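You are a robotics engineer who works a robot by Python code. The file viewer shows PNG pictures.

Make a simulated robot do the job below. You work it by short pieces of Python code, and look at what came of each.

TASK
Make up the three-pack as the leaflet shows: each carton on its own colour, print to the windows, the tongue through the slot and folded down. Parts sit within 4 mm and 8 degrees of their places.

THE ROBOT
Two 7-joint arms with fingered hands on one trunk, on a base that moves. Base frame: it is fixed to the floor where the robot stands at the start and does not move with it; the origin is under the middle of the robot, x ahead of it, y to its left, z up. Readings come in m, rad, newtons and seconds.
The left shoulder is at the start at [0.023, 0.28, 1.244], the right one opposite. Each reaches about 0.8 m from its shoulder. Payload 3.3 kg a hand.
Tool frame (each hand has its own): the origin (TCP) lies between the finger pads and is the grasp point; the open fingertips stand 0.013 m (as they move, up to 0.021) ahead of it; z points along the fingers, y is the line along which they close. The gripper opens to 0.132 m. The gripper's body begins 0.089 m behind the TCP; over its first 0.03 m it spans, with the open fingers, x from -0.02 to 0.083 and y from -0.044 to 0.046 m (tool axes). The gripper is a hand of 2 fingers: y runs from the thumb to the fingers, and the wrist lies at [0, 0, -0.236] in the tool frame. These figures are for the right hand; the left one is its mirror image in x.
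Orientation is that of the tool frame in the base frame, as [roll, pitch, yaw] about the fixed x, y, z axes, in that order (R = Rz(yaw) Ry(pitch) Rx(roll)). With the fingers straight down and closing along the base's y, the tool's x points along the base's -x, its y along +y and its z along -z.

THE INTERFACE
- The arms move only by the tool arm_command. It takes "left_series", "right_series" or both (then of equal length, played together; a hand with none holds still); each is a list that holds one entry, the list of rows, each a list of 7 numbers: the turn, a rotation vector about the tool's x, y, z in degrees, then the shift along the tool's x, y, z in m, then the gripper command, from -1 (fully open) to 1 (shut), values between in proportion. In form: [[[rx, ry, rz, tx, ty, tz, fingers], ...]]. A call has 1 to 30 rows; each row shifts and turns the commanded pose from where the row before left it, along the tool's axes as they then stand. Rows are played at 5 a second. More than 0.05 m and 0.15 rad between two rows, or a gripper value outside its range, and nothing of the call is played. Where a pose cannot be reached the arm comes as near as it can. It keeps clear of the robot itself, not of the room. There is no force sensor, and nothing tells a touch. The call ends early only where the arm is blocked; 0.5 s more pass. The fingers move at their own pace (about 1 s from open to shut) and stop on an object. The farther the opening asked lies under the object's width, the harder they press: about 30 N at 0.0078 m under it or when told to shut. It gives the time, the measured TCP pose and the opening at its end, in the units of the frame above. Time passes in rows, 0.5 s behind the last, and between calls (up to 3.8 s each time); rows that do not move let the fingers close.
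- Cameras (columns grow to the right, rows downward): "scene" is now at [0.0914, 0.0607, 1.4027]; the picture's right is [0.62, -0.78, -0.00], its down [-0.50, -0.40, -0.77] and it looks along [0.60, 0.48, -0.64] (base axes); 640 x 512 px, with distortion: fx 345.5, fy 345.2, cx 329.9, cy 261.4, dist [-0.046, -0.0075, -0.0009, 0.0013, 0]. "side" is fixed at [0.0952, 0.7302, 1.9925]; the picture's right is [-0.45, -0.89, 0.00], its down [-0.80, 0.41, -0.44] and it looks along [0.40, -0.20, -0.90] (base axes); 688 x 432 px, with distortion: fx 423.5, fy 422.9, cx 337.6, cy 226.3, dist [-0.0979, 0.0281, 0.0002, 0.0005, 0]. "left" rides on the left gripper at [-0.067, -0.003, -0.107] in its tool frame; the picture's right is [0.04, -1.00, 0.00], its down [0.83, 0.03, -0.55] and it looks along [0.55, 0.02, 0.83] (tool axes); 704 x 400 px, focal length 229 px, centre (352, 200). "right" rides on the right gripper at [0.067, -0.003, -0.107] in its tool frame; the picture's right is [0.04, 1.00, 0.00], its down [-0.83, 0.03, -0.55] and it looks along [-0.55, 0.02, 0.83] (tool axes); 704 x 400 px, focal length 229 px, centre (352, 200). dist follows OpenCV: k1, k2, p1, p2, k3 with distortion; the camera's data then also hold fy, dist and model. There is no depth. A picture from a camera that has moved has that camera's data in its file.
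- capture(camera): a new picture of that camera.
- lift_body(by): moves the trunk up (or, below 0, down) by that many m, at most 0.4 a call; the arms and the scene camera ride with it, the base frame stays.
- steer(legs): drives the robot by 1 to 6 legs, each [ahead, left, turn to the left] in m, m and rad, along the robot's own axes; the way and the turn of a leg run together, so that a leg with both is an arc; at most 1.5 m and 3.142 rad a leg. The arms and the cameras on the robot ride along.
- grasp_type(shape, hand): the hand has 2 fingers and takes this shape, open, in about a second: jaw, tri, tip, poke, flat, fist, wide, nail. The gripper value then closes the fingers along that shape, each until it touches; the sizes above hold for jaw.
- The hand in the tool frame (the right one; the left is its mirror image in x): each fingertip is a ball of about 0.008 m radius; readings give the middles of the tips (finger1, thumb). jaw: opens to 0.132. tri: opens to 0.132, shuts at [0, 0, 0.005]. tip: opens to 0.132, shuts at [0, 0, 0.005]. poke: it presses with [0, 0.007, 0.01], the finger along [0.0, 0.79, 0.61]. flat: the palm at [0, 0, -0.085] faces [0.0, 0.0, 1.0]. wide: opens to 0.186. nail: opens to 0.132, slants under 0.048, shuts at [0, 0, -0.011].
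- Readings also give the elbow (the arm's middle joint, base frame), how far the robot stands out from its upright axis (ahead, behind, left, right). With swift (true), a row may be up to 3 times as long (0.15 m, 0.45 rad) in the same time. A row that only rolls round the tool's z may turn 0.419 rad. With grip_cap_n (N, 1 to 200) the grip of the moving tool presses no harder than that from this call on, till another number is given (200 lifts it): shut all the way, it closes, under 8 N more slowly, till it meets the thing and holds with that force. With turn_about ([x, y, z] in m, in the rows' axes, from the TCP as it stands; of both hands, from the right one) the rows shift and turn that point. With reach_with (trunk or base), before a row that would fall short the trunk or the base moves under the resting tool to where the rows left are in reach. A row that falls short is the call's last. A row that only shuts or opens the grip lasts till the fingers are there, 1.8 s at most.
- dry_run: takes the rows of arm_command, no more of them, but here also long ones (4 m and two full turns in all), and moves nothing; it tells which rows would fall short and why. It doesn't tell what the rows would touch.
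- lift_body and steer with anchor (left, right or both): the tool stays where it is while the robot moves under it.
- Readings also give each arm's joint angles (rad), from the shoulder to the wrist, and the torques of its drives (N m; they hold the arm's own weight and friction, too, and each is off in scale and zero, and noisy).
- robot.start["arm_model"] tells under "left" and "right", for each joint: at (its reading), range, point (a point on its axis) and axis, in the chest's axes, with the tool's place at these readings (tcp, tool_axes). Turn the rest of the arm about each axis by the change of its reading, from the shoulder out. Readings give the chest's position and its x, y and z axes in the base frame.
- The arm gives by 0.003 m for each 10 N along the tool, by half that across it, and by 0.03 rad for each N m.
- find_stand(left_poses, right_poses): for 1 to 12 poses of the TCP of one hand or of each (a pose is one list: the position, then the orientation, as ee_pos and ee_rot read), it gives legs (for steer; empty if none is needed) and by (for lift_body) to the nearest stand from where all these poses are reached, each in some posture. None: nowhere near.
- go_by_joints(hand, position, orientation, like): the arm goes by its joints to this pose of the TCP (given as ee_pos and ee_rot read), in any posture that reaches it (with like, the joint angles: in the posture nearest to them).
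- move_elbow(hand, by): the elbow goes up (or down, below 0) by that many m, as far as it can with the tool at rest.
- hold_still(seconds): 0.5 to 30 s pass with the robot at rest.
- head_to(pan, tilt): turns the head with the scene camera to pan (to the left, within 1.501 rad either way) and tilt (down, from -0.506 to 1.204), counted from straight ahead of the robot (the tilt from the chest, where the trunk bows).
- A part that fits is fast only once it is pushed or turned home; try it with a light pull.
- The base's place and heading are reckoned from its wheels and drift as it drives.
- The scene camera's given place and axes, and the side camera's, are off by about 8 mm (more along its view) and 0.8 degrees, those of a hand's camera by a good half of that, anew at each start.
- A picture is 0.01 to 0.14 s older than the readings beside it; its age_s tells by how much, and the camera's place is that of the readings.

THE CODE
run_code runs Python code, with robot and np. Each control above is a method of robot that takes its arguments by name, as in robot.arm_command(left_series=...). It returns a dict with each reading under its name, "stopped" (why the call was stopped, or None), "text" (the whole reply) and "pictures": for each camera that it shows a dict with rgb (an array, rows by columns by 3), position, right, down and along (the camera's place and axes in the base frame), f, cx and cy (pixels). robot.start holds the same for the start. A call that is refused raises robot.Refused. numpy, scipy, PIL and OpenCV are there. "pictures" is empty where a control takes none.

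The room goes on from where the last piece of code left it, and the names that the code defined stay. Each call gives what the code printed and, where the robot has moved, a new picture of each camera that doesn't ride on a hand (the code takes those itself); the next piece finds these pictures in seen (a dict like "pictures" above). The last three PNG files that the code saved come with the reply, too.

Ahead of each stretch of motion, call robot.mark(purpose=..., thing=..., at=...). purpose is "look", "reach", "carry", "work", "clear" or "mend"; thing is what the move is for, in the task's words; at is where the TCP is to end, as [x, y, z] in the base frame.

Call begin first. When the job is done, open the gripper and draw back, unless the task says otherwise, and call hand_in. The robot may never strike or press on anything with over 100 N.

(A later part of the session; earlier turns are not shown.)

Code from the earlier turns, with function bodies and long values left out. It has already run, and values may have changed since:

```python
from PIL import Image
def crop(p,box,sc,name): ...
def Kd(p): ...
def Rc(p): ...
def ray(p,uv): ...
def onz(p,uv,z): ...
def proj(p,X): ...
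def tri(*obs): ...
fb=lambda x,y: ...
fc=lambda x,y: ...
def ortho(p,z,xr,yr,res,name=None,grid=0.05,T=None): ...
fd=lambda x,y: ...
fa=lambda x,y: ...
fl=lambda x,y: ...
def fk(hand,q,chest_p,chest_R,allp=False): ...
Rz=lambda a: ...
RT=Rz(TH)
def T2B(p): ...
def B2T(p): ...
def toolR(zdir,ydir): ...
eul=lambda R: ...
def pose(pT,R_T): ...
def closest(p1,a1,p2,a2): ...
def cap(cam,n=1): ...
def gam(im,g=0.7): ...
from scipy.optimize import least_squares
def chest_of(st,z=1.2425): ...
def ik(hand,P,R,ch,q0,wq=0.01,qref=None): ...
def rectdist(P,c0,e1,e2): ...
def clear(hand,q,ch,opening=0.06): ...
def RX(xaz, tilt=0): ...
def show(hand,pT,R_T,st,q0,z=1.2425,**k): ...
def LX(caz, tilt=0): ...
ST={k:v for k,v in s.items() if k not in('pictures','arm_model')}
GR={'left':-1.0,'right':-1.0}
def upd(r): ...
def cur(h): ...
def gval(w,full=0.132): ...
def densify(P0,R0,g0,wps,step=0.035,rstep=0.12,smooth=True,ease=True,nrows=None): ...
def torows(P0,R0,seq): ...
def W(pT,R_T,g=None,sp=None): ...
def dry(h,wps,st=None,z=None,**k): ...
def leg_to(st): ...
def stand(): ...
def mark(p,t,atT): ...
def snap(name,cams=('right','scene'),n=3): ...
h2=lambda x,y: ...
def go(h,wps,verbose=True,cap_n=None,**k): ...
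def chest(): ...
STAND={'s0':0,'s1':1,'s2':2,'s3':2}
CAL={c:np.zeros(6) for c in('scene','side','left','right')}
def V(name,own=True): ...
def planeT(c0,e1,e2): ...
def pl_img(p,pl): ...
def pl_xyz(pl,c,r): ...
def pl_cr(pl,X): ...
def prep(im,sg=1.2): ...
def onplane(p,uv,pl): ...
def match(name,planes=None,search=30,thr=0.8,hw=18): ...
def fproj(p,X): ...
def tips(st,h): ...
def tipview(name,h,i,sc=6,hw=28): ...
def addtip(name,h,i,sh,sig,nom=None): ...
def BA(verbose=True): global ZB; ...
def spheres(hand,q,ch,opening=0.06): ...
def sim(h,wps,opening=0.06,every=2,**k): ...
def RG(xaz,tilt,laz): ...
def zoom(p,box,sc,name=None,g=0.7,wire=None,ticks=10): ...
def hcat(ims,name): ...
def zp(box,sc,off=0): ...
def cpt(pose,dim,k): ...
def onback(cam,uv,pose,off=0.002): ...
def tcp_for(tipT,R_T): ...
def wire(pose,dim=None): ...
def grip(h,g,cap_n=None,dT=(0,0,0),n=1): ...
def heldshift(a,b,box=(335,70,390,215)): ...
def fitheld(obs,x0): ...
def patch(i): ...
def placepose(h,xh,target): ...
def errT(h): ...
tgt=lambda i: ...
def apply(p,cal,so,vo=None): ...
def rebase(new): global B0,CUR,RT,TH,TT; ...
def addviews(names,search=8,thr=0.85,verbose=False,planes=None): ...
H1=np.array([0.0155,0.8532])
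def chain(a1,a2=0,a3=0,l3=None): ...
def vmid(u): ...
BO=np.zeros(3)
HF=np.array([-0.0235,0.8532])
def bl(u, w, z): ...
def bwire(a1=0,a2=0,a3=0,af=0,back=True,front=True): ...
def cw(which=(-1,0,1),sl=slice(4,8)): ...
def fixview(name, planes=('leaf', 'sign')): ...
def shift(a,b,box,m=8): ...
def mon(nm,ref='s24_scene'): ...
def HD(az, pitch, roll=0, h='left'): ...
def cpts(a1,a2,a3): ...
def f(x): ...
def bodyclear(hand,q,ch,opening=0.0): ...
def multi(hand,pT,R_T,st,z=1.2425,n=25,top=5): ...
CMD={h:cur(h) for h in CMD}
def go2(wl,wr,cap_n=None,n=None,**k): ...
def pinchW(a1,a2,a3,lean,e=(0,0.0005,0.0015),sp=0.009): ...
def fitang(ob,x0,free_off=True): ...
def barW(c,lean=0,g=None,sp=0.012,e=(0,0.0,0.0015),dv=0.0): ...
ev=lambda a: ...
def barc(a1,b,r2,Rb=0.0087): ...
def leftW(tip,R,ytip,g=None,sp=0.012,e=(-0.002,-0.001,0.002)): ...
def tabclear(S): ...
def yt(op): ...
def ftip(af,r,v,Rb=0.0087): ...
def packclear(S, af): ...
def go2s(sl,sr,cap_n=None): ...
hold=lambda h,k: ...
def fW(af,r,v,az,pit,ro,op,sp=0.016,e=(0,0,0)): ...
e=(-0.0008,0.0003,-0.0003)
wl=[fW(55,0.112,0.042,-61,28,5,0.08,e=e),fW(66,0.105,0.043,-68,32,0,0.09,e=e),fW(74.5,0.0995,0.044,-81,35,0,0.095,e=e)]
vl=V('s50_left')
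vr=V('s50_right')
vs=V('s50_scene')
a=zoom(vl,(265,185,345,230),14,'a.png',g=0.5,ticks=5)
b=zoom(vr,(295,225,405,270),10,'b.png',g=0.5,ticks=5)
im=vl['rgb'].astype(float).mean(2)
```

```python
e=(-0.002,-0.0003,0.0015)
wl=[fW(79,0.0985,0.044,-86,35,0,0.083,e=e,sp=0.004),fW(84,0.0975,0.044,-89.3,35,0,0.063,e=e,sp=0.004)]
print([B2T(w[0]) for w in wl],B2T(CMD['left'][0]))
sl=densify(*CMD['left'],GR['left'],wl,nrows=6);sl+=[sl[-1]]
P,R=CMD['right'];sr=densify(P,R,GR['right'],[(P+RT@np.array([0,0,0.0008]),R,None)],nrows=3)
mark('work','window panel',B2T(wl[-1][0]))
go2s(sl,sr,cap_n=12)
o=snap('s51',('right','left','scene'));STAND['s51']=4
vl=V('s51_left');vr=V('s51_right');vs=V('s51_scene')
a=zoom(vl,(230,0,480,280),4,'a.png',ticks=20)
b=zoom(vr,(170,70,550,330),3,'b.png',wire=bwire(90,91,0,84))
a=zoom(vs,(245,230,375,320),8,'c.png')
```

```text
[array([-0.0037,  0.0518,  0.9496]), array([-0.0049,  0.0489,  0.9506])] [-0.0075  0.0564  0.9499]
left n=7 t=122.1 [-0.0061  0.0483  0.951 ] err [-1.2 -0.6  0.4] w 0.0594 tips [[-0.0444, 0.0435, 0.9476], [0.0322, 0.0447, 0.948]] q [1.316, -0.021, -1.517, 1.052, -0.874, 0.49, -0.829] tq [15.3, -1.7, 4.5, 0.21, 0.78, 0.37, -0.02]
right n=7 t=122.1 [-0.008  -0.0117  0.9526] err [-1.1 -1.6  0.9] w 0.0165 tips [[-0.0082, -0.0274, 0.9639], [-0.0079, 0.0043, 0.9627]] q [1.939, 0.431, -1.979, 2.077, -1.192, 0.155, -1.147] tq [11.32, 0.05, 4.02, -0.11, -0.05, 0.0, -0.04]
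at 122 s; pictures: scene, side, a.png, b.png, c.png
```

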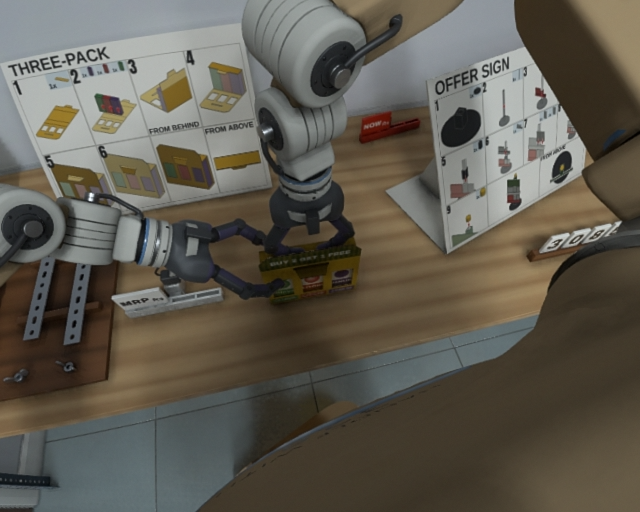

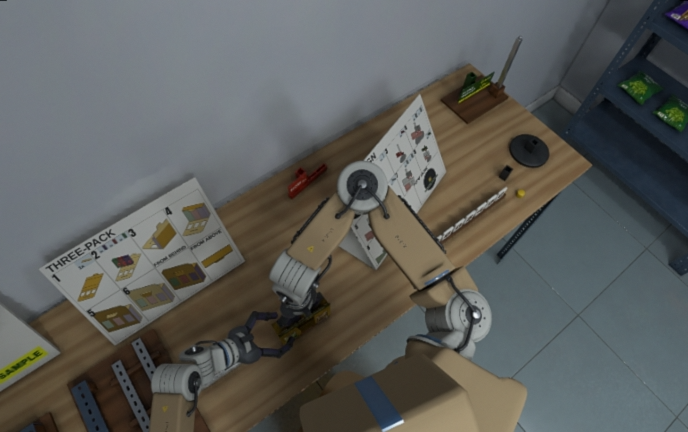

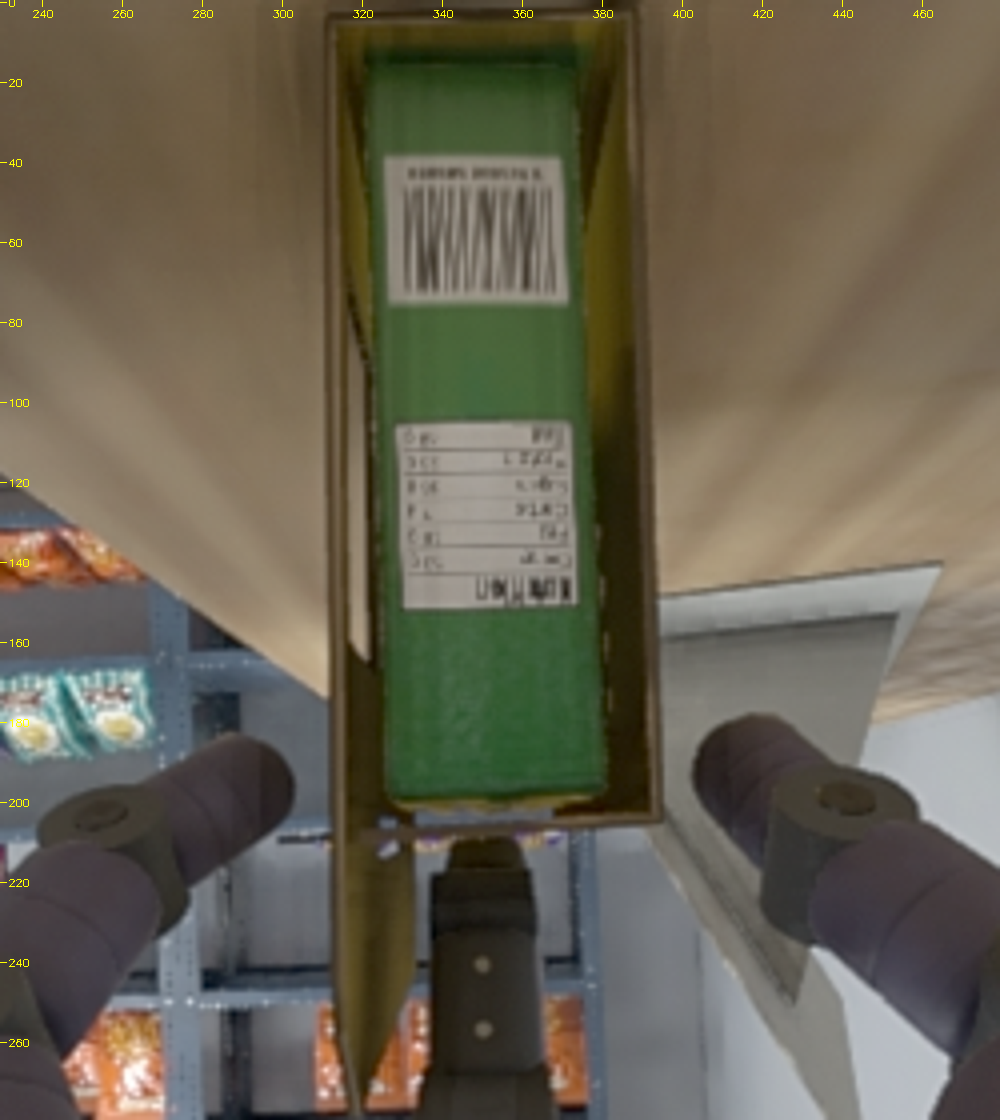

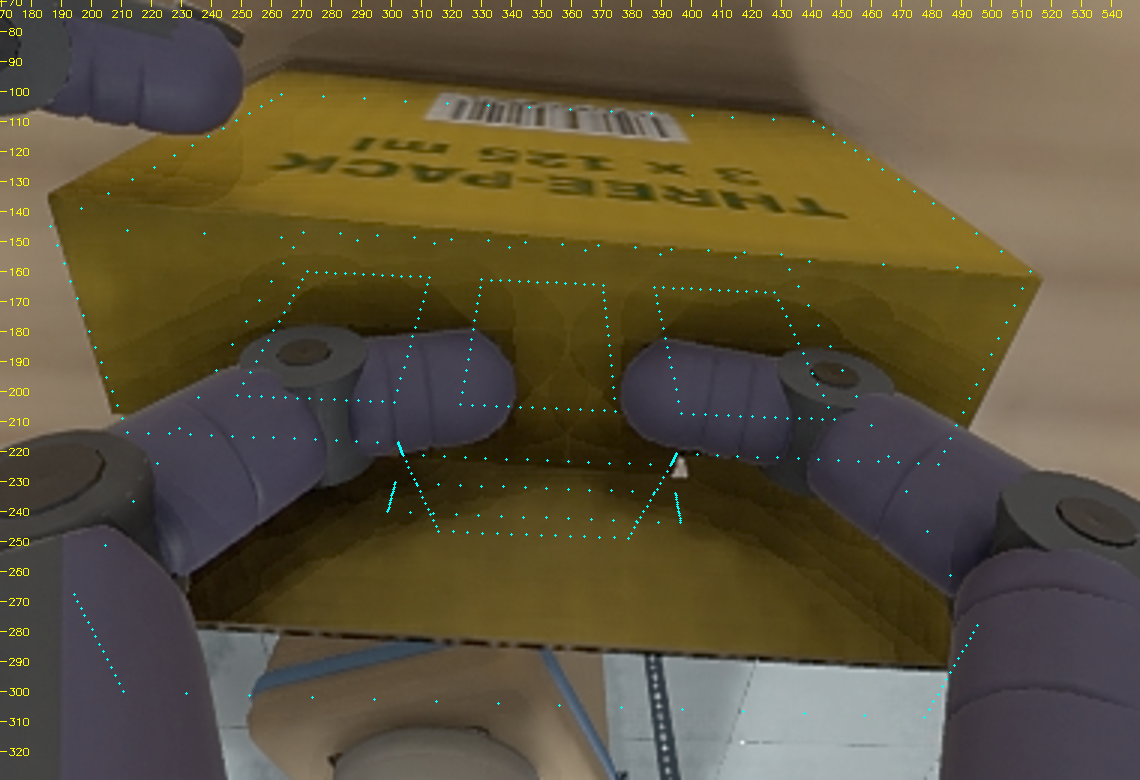

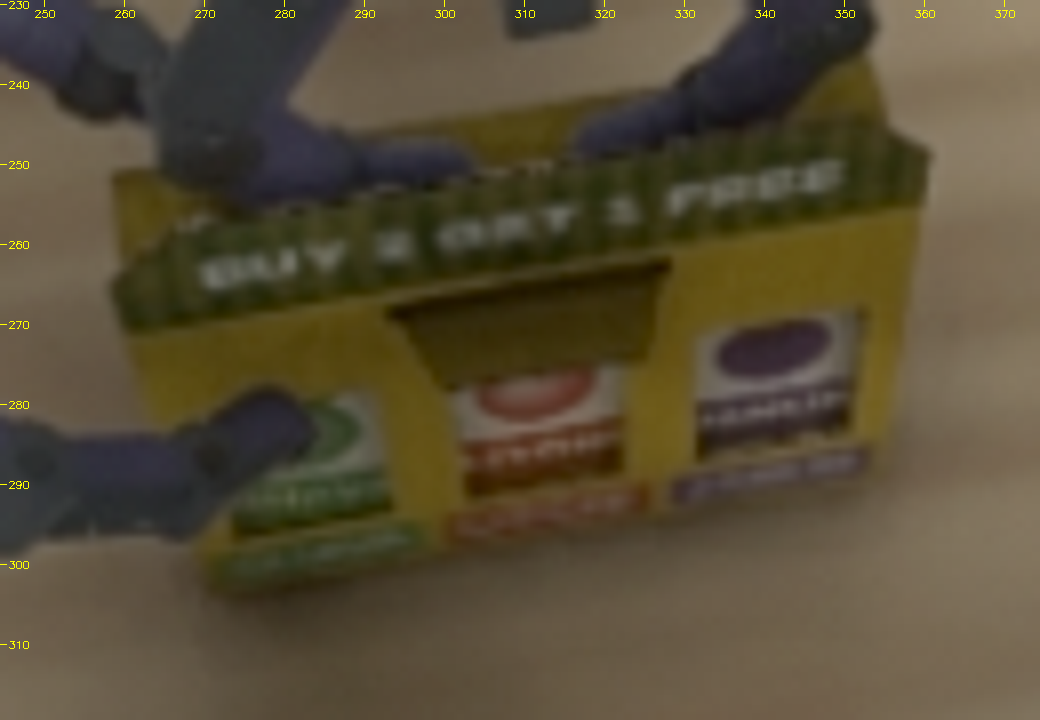

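```python
def allpts(a1,a2,a3,af):
    c=cpts(a1,a2,a3);hw=0.0733;f=lambda t,w,o=0:(lambda p:bl(p[0],w,p[1]))(HF+t*ev(180-af)+o*ev(270-af))
    c.update(fL=f(0,hw),fR=f(0,-hw),cL=f(0.128,hw),cR=f(0.128,-hw),eL=f(0.1435,0.058),eR=f(0.1435,-0.058),gL=bl(H1[0],hw,H1[1]),gR=bl(H1[0],-hw,H1[1]))
    return c
def fitall(ob,x0,pri=(0.02,0.02,0.2),a3s=100):
    b0=BO.copy()
    def f(x):
        BO[:]=b0+x[4:];c=allpts(*x[:4]);return np.r_[np.concatenate([proj(cam,c[k])[0]-uv for cam,k,uv in ob]),x[4:]/pri,(x[2]-x0[2])/a3s]
    r=least_squares(f,np.r_[x0,0,0,0],x_scale=[1,1,1,1,.001,.001,.01]);BO[:]=b0
    print('angles',r.x[:4].round(1),'off',(r.x[4:]*[1000,1000,57.3]).round(1),'res',r.fun.round(1));return r.x
zs=zp((245,230,375,320),8);zr=zp((170,70,550,330),3)
ob=[(vs,'hL',zs(110,172)),(vs,'cL',zs(111,286)),(vs,'cR',zs(934,155)),(vs,'eR',zs(880,116)),(vs,'fL',zs(208,598)),(vs,'tL',zs(441,389)),(vs,'tR',zs(648,357)),
 (vr,'hL',zr(48,195)),(vr,'hR',zr(1043,279)),(vr,'gL',zr(276,68)),(vr,'gR',zr(820,117))]
x=fitall(ob,[90,88,0,88],a3s=3)
b0=BO.copy();BO[:]=b0+x[4:]
a=zoom(vl,(270,0,440,290),4,wire=bwire(*x[:4]),ticks=20)
b=zoom(vr,(170,70,550,330),3,wire=bwire(*x[:4]));hcat([a,b],'a.png')
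zoom(vs,(245,230,375,320),8,'b.png',wire=bwire(*x[:4]))
print({k:B2T(v).round(4) for k,v in allpts(*x[:4]).items()});BO[:]=b0
zoom(vl,(285,180,405,230),10,'c.png',g=0.55,ticks=10)
```

```text
angles [91.  87.5 -0.  87.8] off [ 3.7 -0.8 -2.2] res [ 1.1 -0.1  0.6  0.4  0.1 -0.1 -2.8  0.5  1.  -1.6  1.1  0.1  1.1 -0.3  0.3 -0.3 -2.1 -1.   2.3  0.1 -0.4  0.2  0.2 -0.  -0.2 -0. ]
{'tL': array([-0.0463,  0.0097,  0.9583]), 'tR': array([-0.0473, -0.0281,  0.9583]), 'lL': array([-0.0228,  0.0635,  0.9577]), 'lR': array([-0.0267, -0.0831,  0.9577]), 'hL': array([0.0153, 0.0625, 0.9567]), 'hR': array([ 0.0115, -0.0841,  0.9567]), 'bL': array([-0.0241,  0.0154,  0.9577]), 'bR': array([-0.0254, -0.035 ,  0.9577]), 'kL': array([-0.0269,  0.0148,  0.9578]), 'kR': array([-0.0282, -0.0342,  0.9578]), 'fL': array([-0.0219,  0.0635,  0.8532]), 'fR': array([-0.0258, -0.0831,  0.8532]), 'cL': array([-0.0269,  0.0636,  0.9811]), 'cR': array([-0.0307, -0.083 ,  0.9811]), 'eL': array([-0.0279,  0.0483,  0.9966]), 'eR': array([-0.0309, -0.0676,  0.9966]), 'gL': array([0.0171, 0.0624, 0.8532]), 'gR': array([ 0.0132, -0.0841,  0.8532])}
at 122 s; pictures: a.png, b.png, c.png
```

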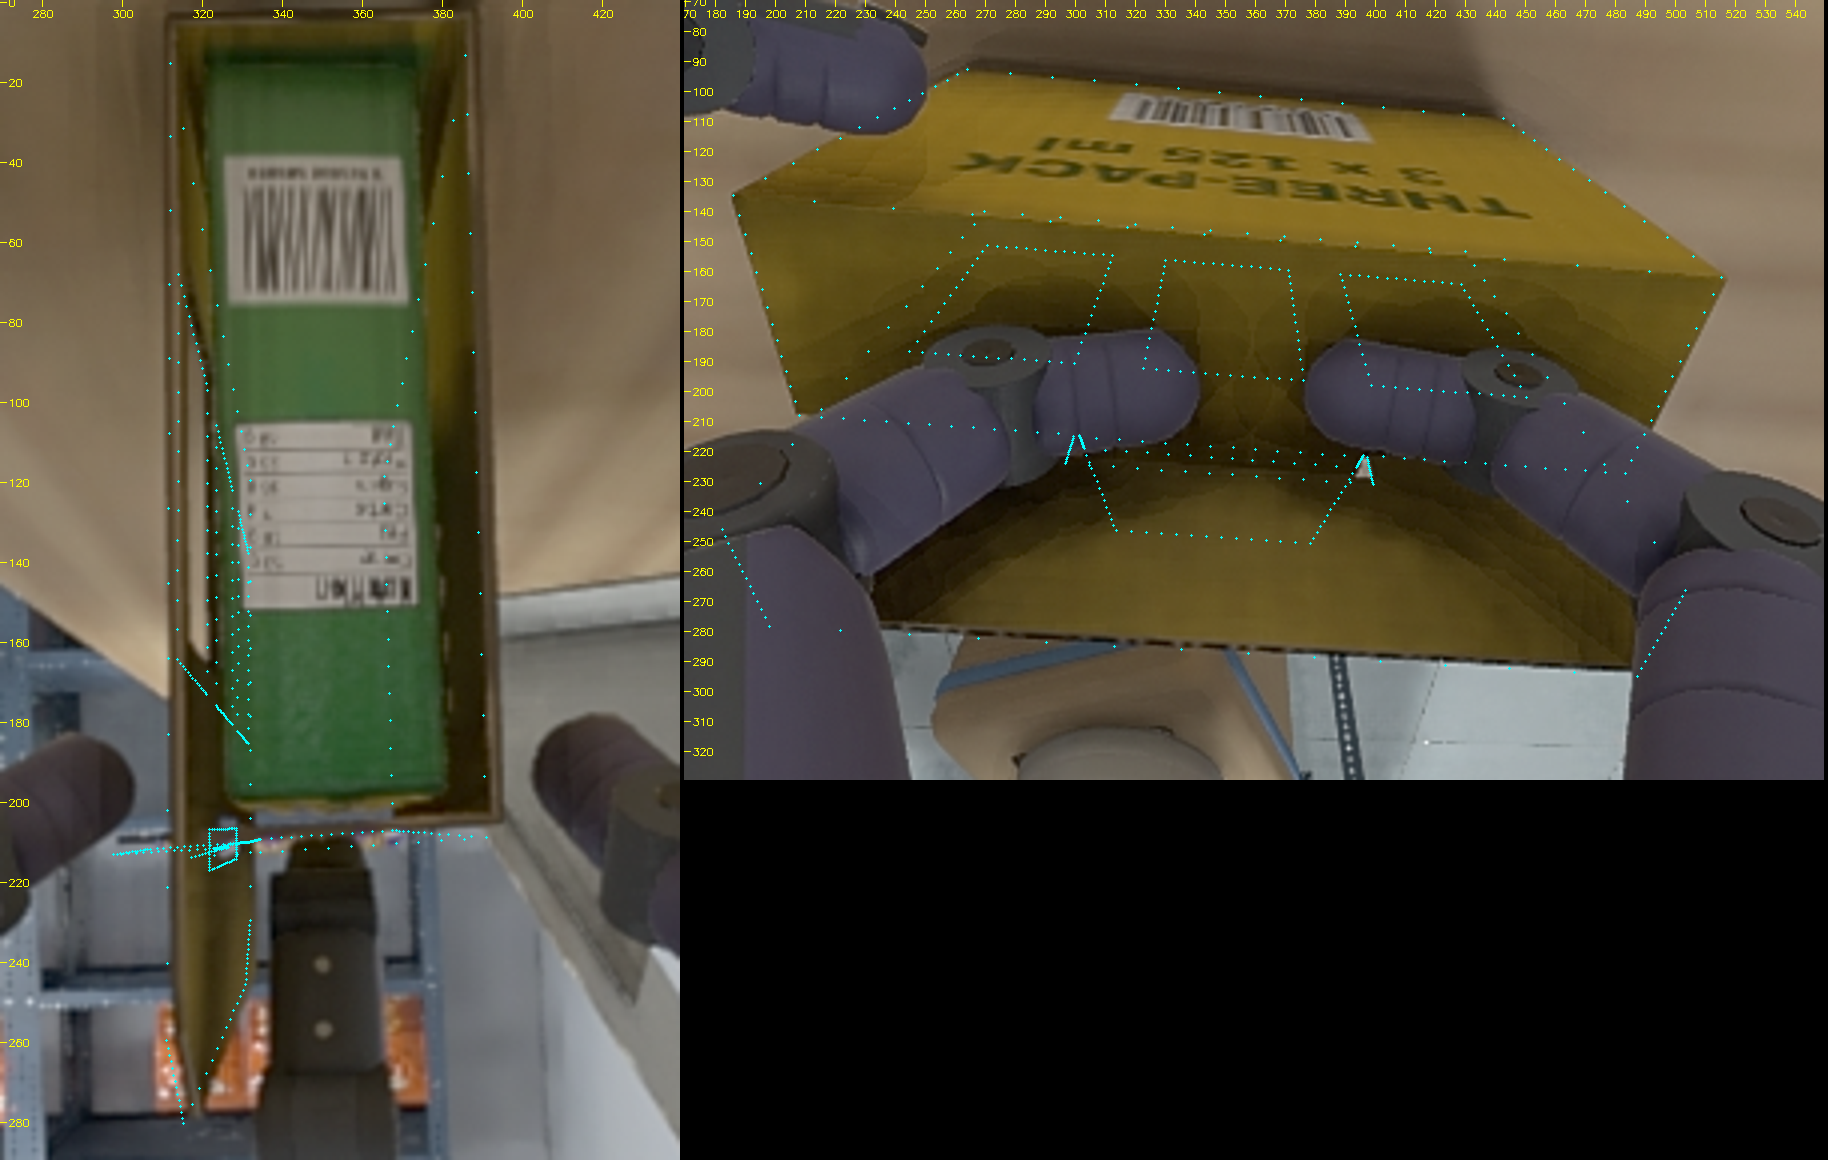

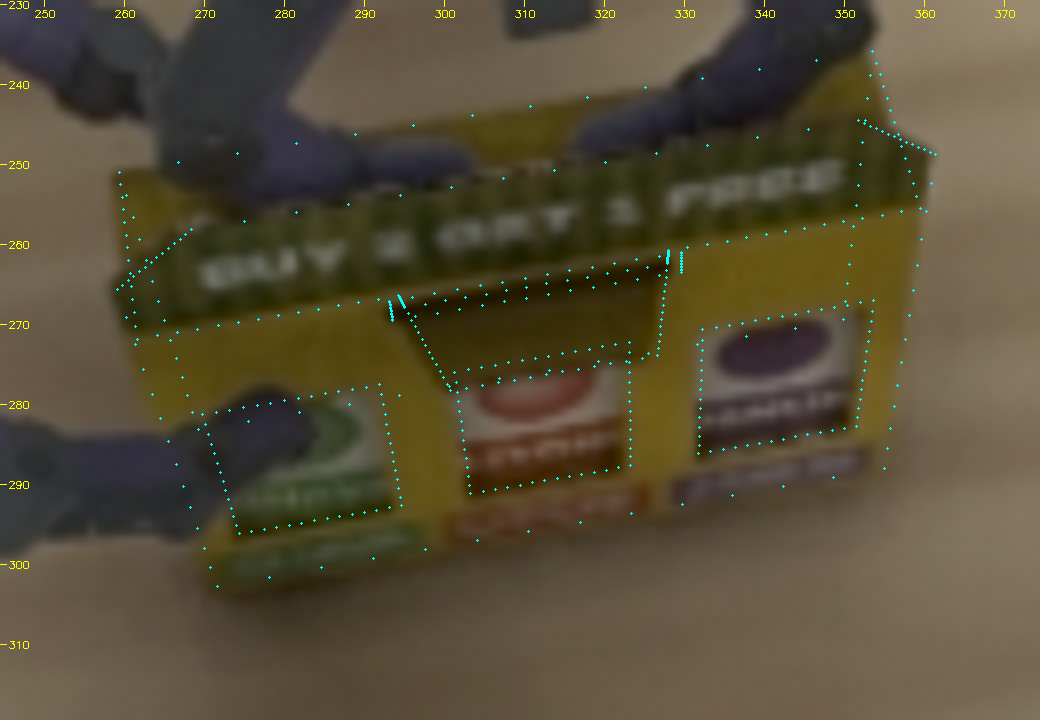

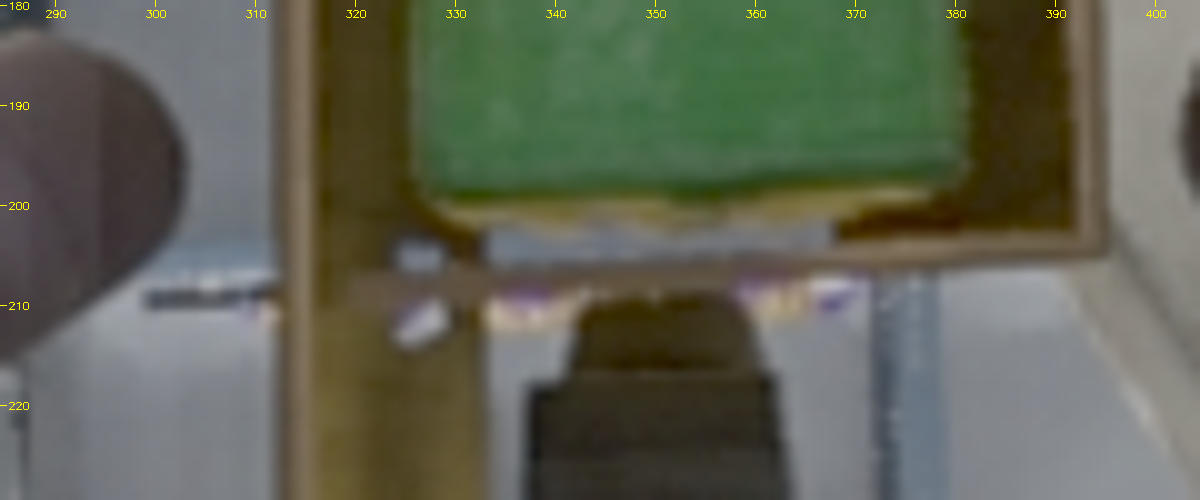

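```python
BO[:]=BO+x[4:];print(BO)
Rt=HD(-91.3,35,0);e=np.array([-0.0012,-0.0006,0.001])
def tW(v,z,u=-0.0052,g=None,sp=0.012): return W(np.array([u,v,z])-0.005*Rt[:,2]-e,Rt,g,sp)
wl=[tW(0.036,0.962,u=-0.0046),tW(0.022,0.9725,u=-0.0048),tW(0.002,0.971,u=-0.0052)]
sl=densify(*CMD['left'],GR['left'],wl)
for s in sl: print((B2T(s[0])+Rt@[0,0.038,0.005]+e).round(4))
t=robot.dry_run(left_series=[torows(*CMD['left'],densify(*CMD['left'],GR['left'],wl+[tW(0.002,0.944,u=-0.0063)]))])['text'].split('\n')[0];print(t)
if t.startswith('every row'):
    mark('reach','tongue',B2T(wl[-1][0]));go('left',wl)
    print(B2T(tips(ST,'left')),B2T(tips(ST,'right')),errT('right'))
    o=snap('s52',('right','left','scene'));STAND['s52']=4
    vl=V('s52_left');vr=V('s52_right');vs=V('s52_scene')
    zoom(vl,(0,0,704,400),2,'a.png',ticks=50)
    zoom(vr,(0,0,704,400),2,'b.png',ticks=50)
    zoom(vs,(215,200,385,320),7,'c.png',wire=bwire(*x[:4]))
```

```text
[-0.0003 -0.0011 -0.0384]
[-0.0434  0.0427  0.9537]
[-0.0426  0.0367  0.9622]
[-0.0426  0.0286  0.9703]
[-0.0429  0.0191  0.9725]
[-0.0431  0.0086  0.9719]
[-0.0432  0.0029  0.971 ]
every row is in reach
left n=6 t=124.5 T [-0.0051  0.0052  0.9746] err [-1.2 -1.5  1.7] rot [-0.06  0.18 -0.02] w 0.0627 q [1.363, -0.14, -1.51, 0.99, -0.883, 0.497, -0.78] elbow [-0.196  0.35   1.184] chest [0.0063, 0.6666, 1.2432]
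[[-0.0437  0.0019  0.9723]
 [ 0.0352  0.0011  0.9719]] [[-0.0083 -0.0275  0.9639]
 [-0.0079  0.0056  0.9637]] [-0.0011 -0.0017  0.0009]
at 125 s; pictures: scene, side, a.png, b.png, c.png
```

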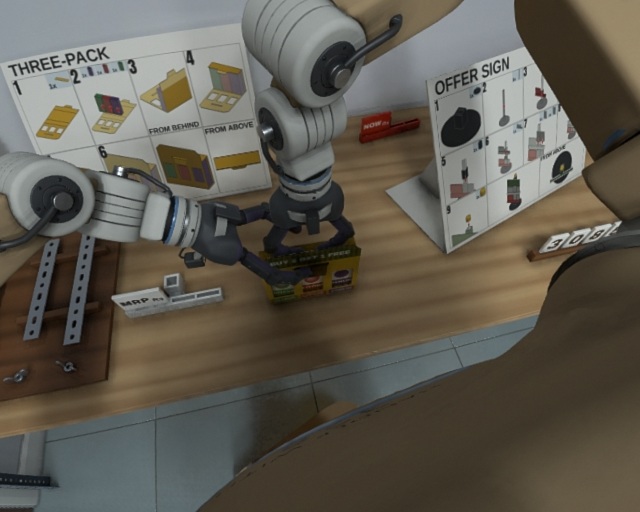

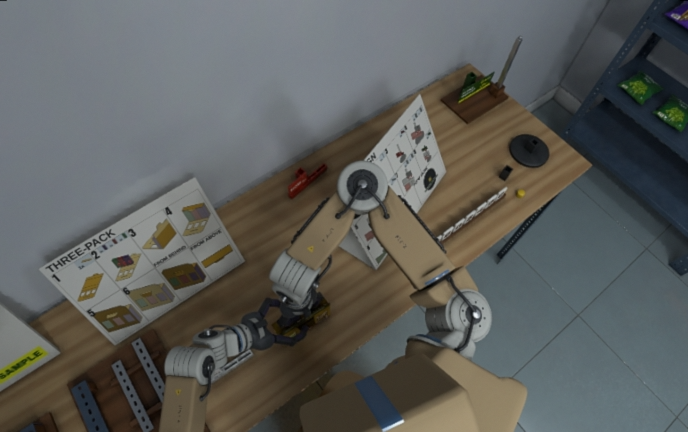

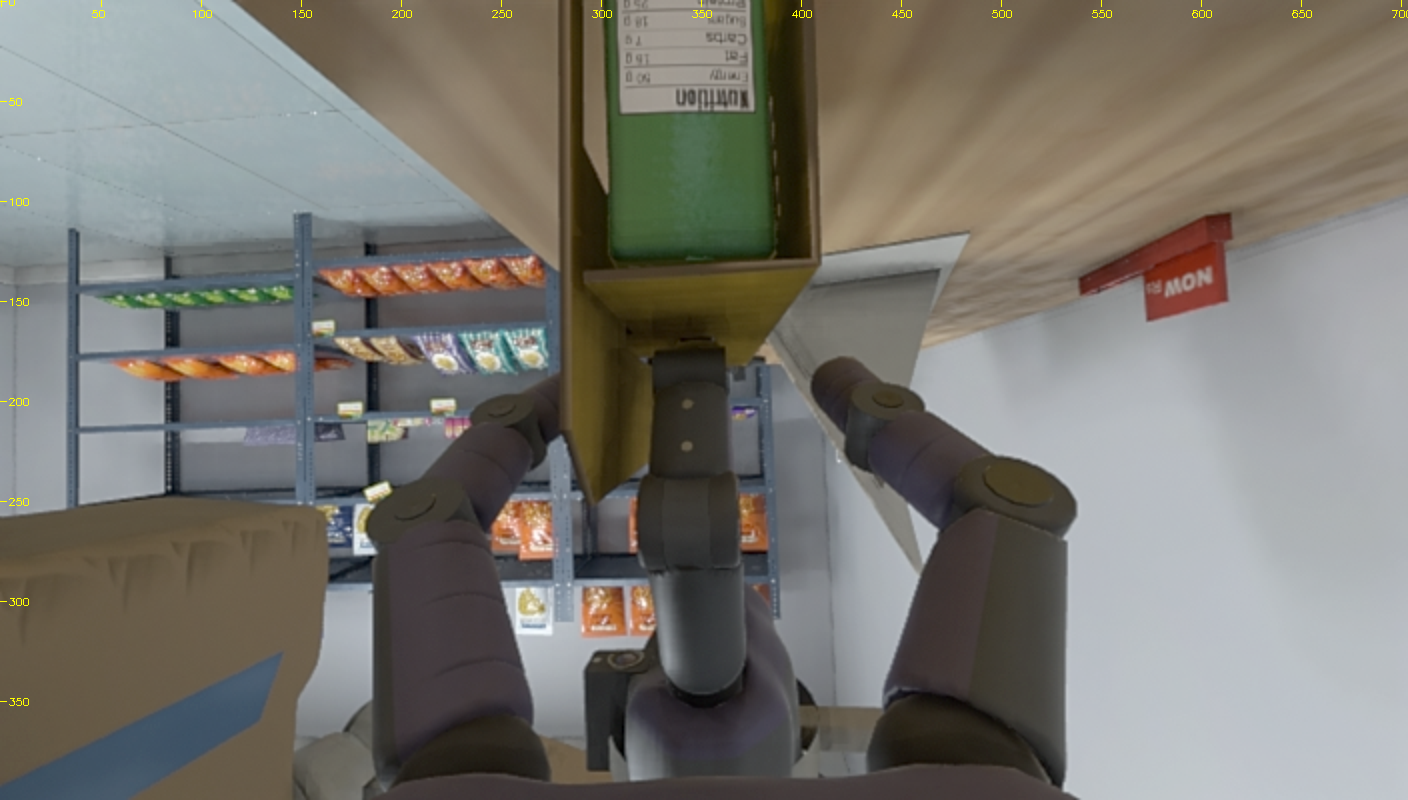

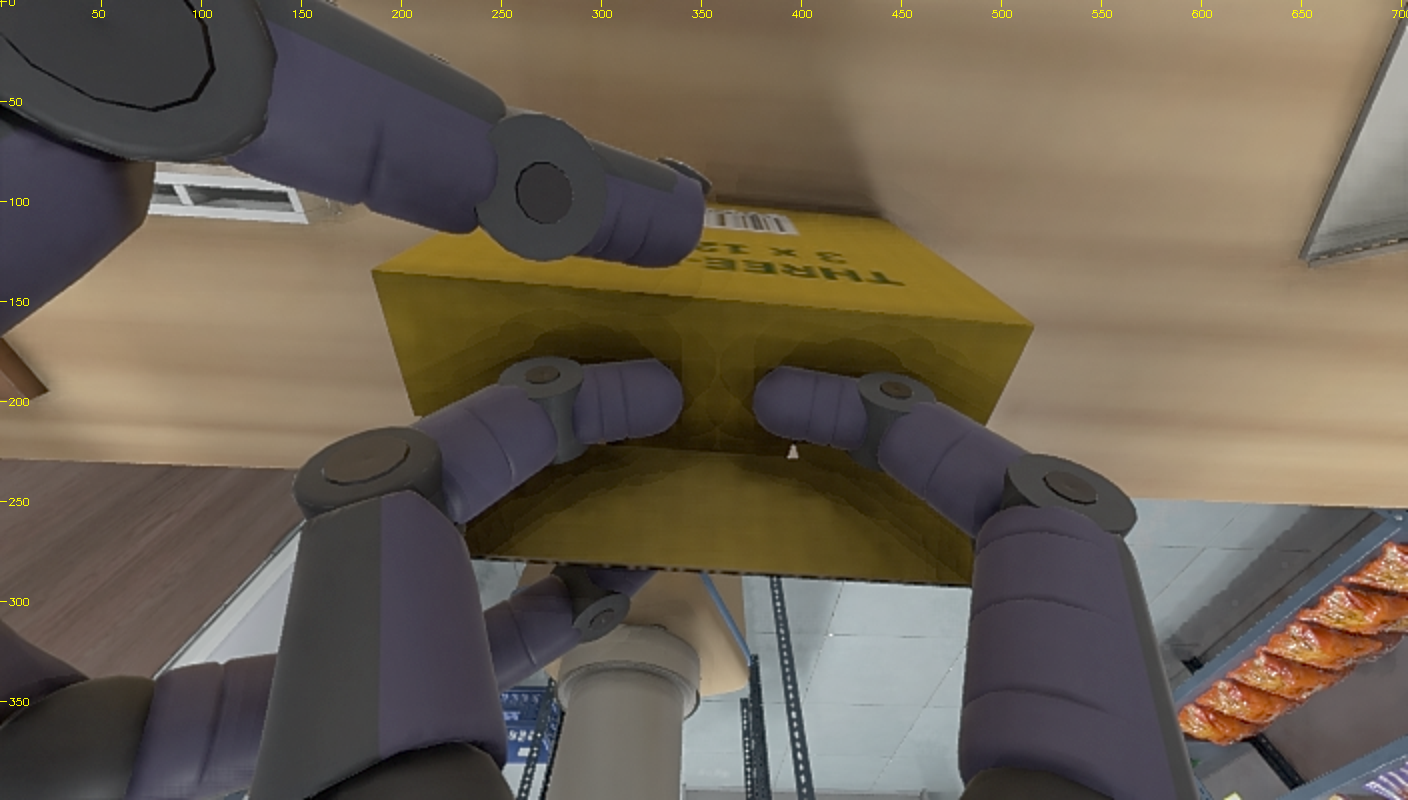

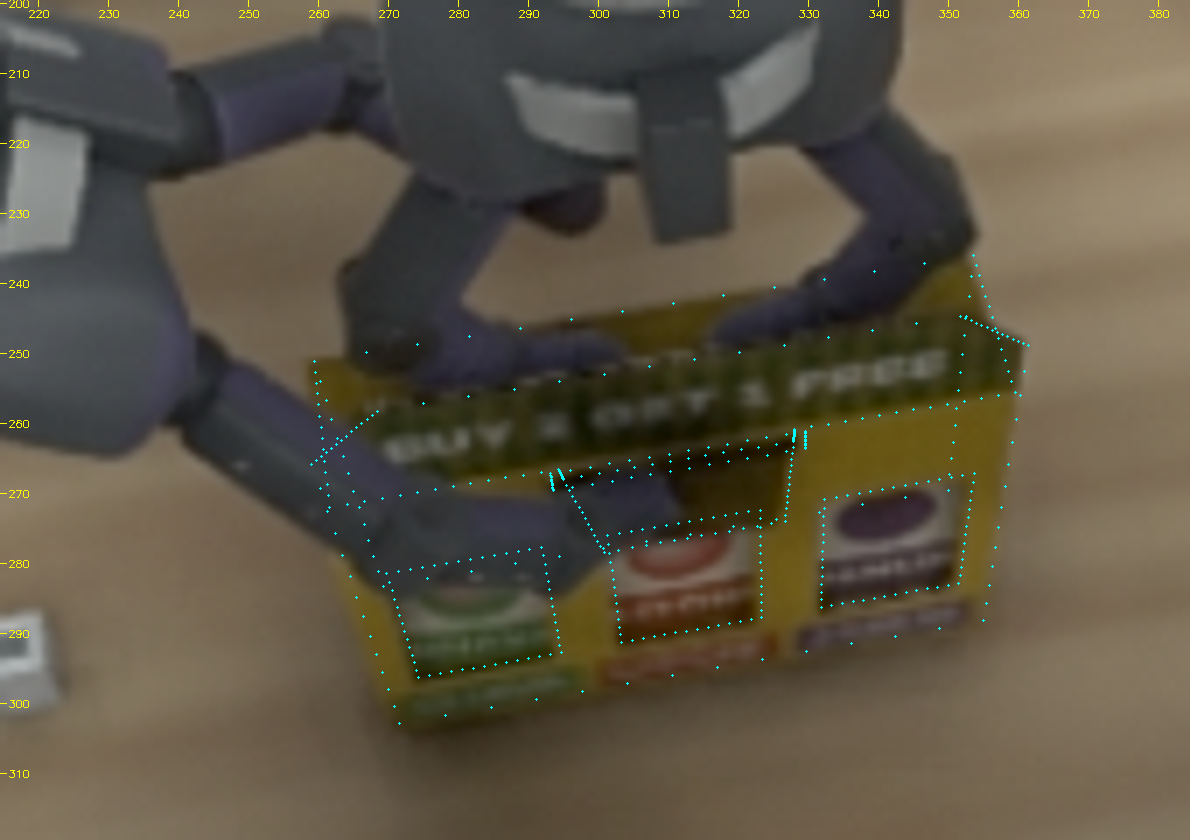

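```python
e=np.array([-0.001,-0.001,0.001])
wl=[tW(0.001,0.959,u=-0.0045,sp=0.005),tW(0.001,0.946,u=-0.0055,sp=0.005)]
sl=densify(*CMD['left'],GR['left'],wl,nrows=6)
ops=[0.063,0.063,0.063,0.063,0.0595,0.056]
sl=[(p,r,gval(o_) if o_<0.063 else GR['left']) for (p,r,g),o_ in zip(sl,ops)];sl.append(sl[-1])
mark('work','tongue',B2T(wl[-1][0]))
go2s(sl,hold('right',1))
o=snap('s53',('right','left','scene'));STAND['s53']=4
vl=V('s53_left');vr=V('s53_right');vs=V('s53_scene')
zoom(vl,(150,0,560,400),3,'a.png',ticks=50)
zoom(vr,(100,0,600,400),2,'b.png',ticks=50,wire=bwire(*x[:4]))
a=zoom(vs,(245,230,375,320),7);b=zoom(vs,(245,230,375,320),7,wire=bwire(91,89,65,88));Image.fromarray(np.vstack([a,b])).save('c.png')
```

```text
left n=7 t=126.4 [-0.0054  0.0039  0.948 ] err [-1.  -2.2  0.1] w 0.0578 tips [[-0.0434, 0.0003, 0.9454], [0.0309, -0.0008, 0.9454]] q [1.323, -0.164, -1.557, 0.925, -0.85, 0.518, -0.824] tq [14.26, -1.69, 4.03, 0.05, 0.88, 0.16, -0.05]
right n=7 t=126.4 [-0.0078 -0.0122  0.9525] err [-0.9 -2.1  0.8] w 0.0159 tips [[-0.0081, -0.0279, 0.9638], [-0.0078, 0.0052, 0.9636]] q [1.939, 0.431, -1.981, 2.075, -1.194, 0.157, -1.147] tq [11.34, -0.28, 4.13, -0.2, 0.12, -0.04, -0.04]
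at 127 s; pictures: scene, side, a.png, b.png, c.png
```

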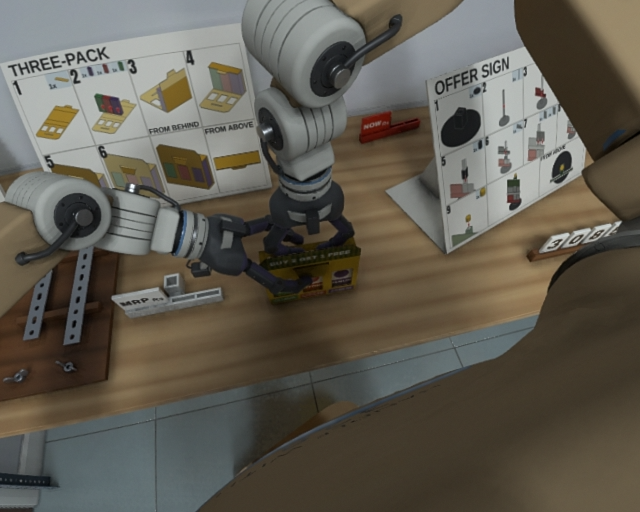

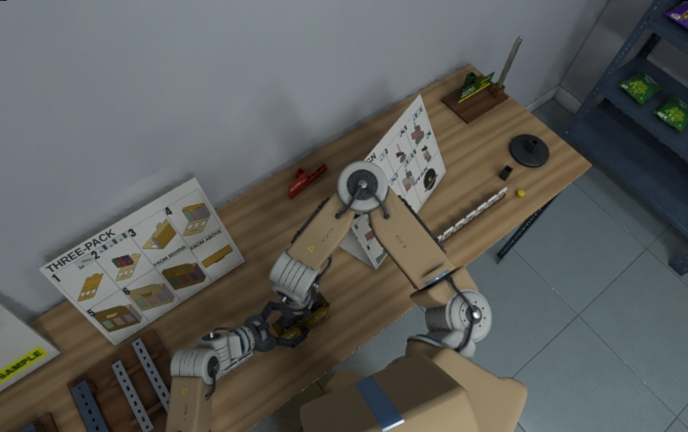

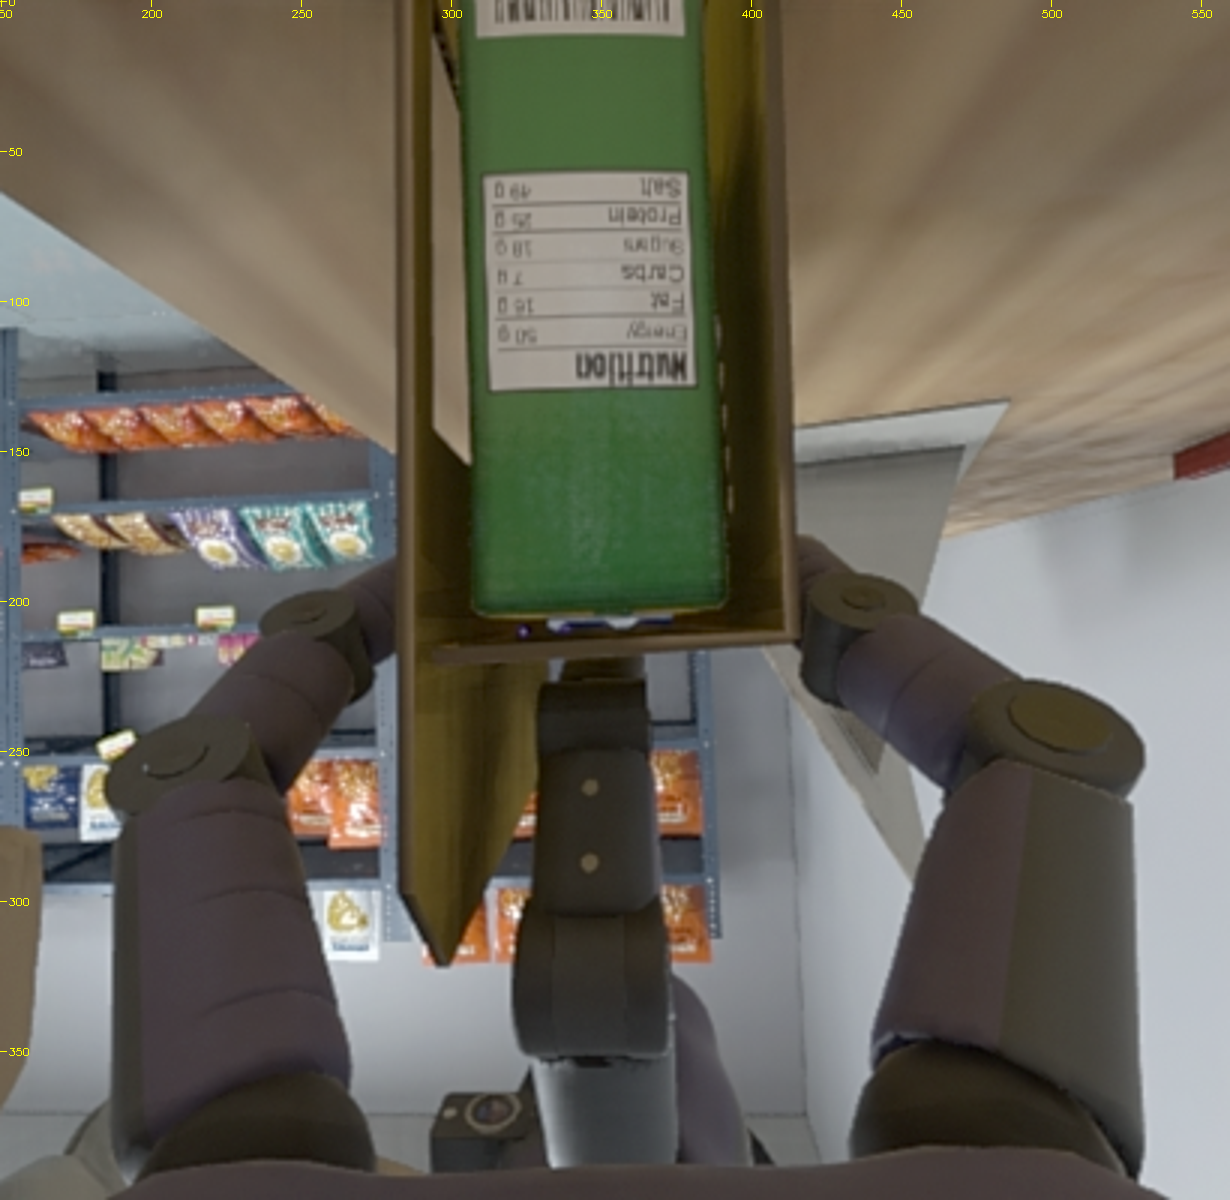

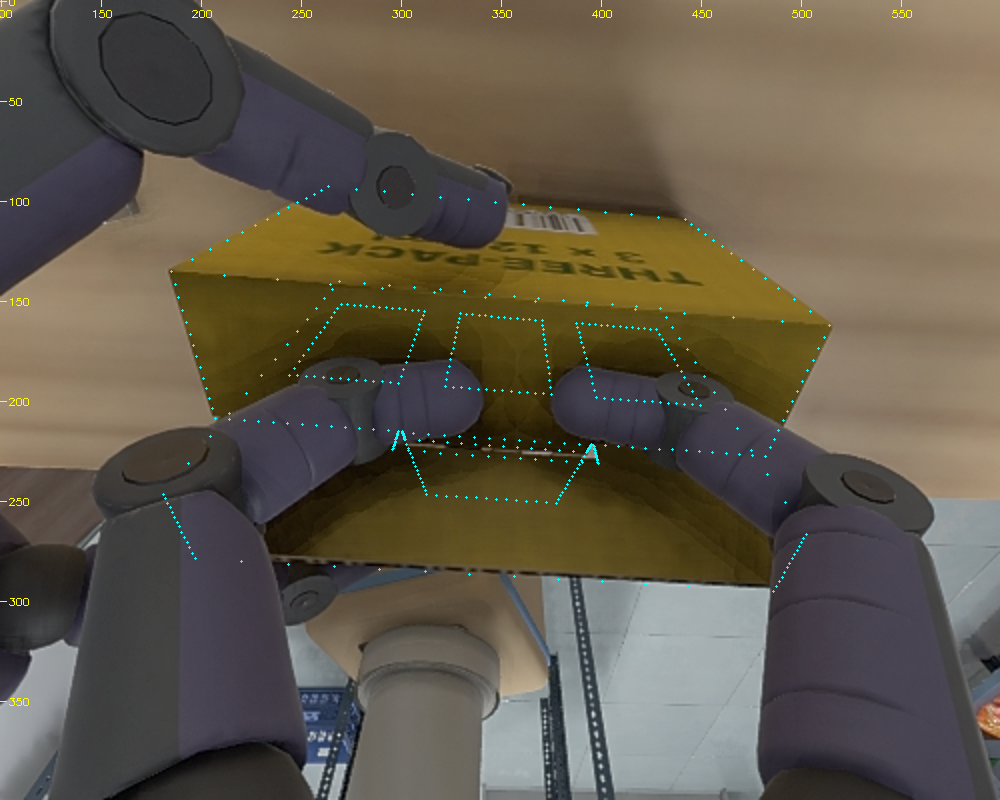

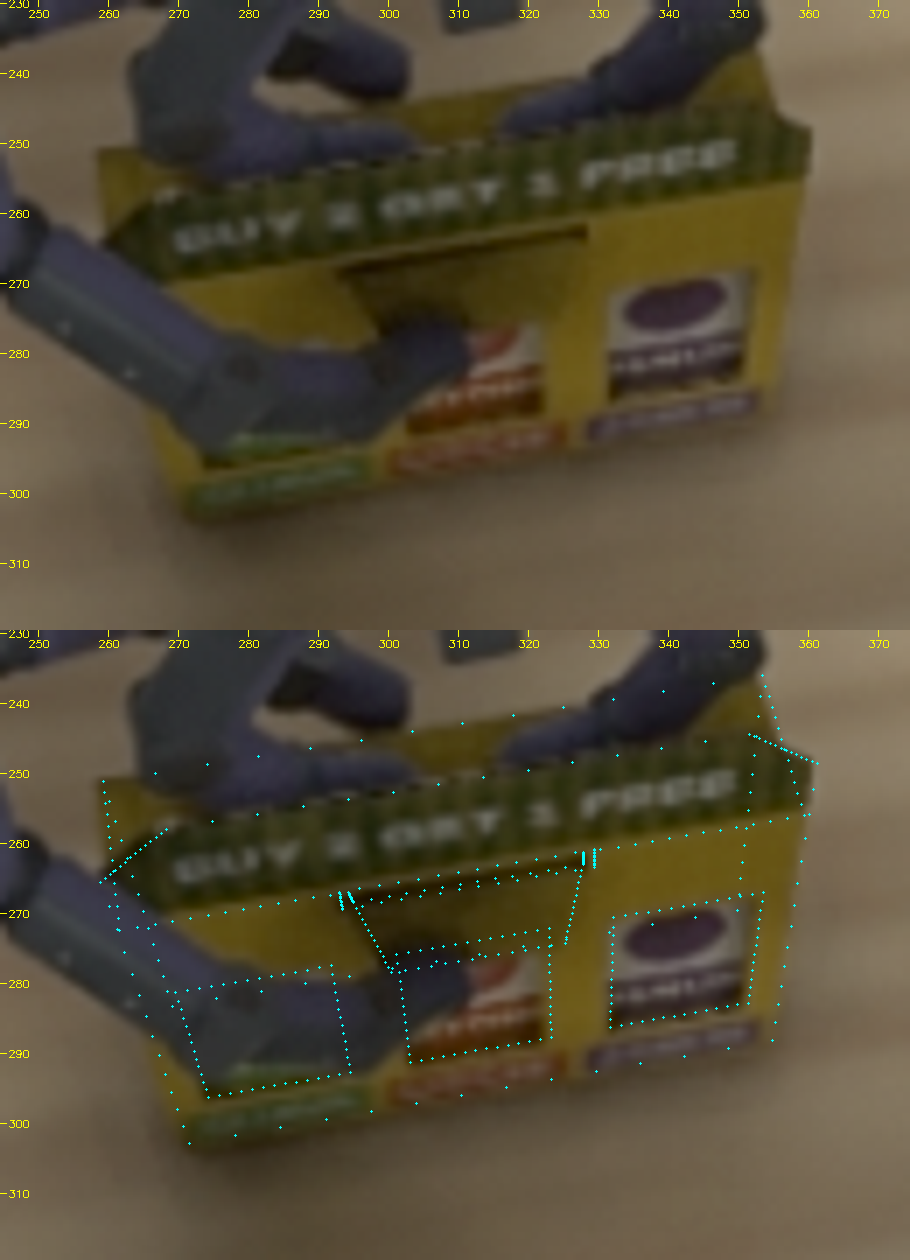

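```python
P,R=CMD['left']
sl=[(P,R,gval(o_)) for o_ in (0.052,0.048,0.044,0.040,0.036,0.036,0.036)]
mark('work','tongue',B2T(P))
go2s(sl,hold('right',1),cap_n=12)
o=snap('s54',('right','left','scene'));STAND['s54']=4
vl=V('s54_left');vr=V('s54_right');vs=V('s54_scene')
zoom(vl,(150,0,560,400),3,'a.png',ticks=50)
zoom(vr,(100,0,600,400),2,'b.png',ticks=50,wire=bwire(*x[:4]))
a=zoom(vs,(245,230,375,320),7);b=zoom(vs,(245,230,375,320),7,wire=bwire(91,89,88,89));Image.fromarray(np.vstack([a,b])).save('c.png')
```

```text
left n=7 t=129.1 [-0.0056  0.0041  0.9479] err [-1.2 -1.9  0. ] w 0.0386 tips [[-0.0322, 0.0004, 0.9448], [0.0214, -0.0004, 0.9459]] q [1.319, -0.155, -1.553, 0.942, -0.845, 0.506, -0.827] tq [14.63, -1.86, 5.21, 0.0, 0.85, 0.59, 0.06]
right n=7 t=129.1 [-0.0078 -0.0116  0.9525] err [-0.9 -1.5  0.8] w 0.0167 tips [[-0.0081, -0.0273, 0.9638], [-0.0083, 0.0042, 0.9637]] q [1.939, 0.429, -1.979, 2.077, -1.192, 0.155, -1.145] tq [11.11, 0.63, 3.73, 0.02, -0.09, 0.03, -0.08]
at 129 s; pictures: scene, side, a.png, b.png, c.png
```

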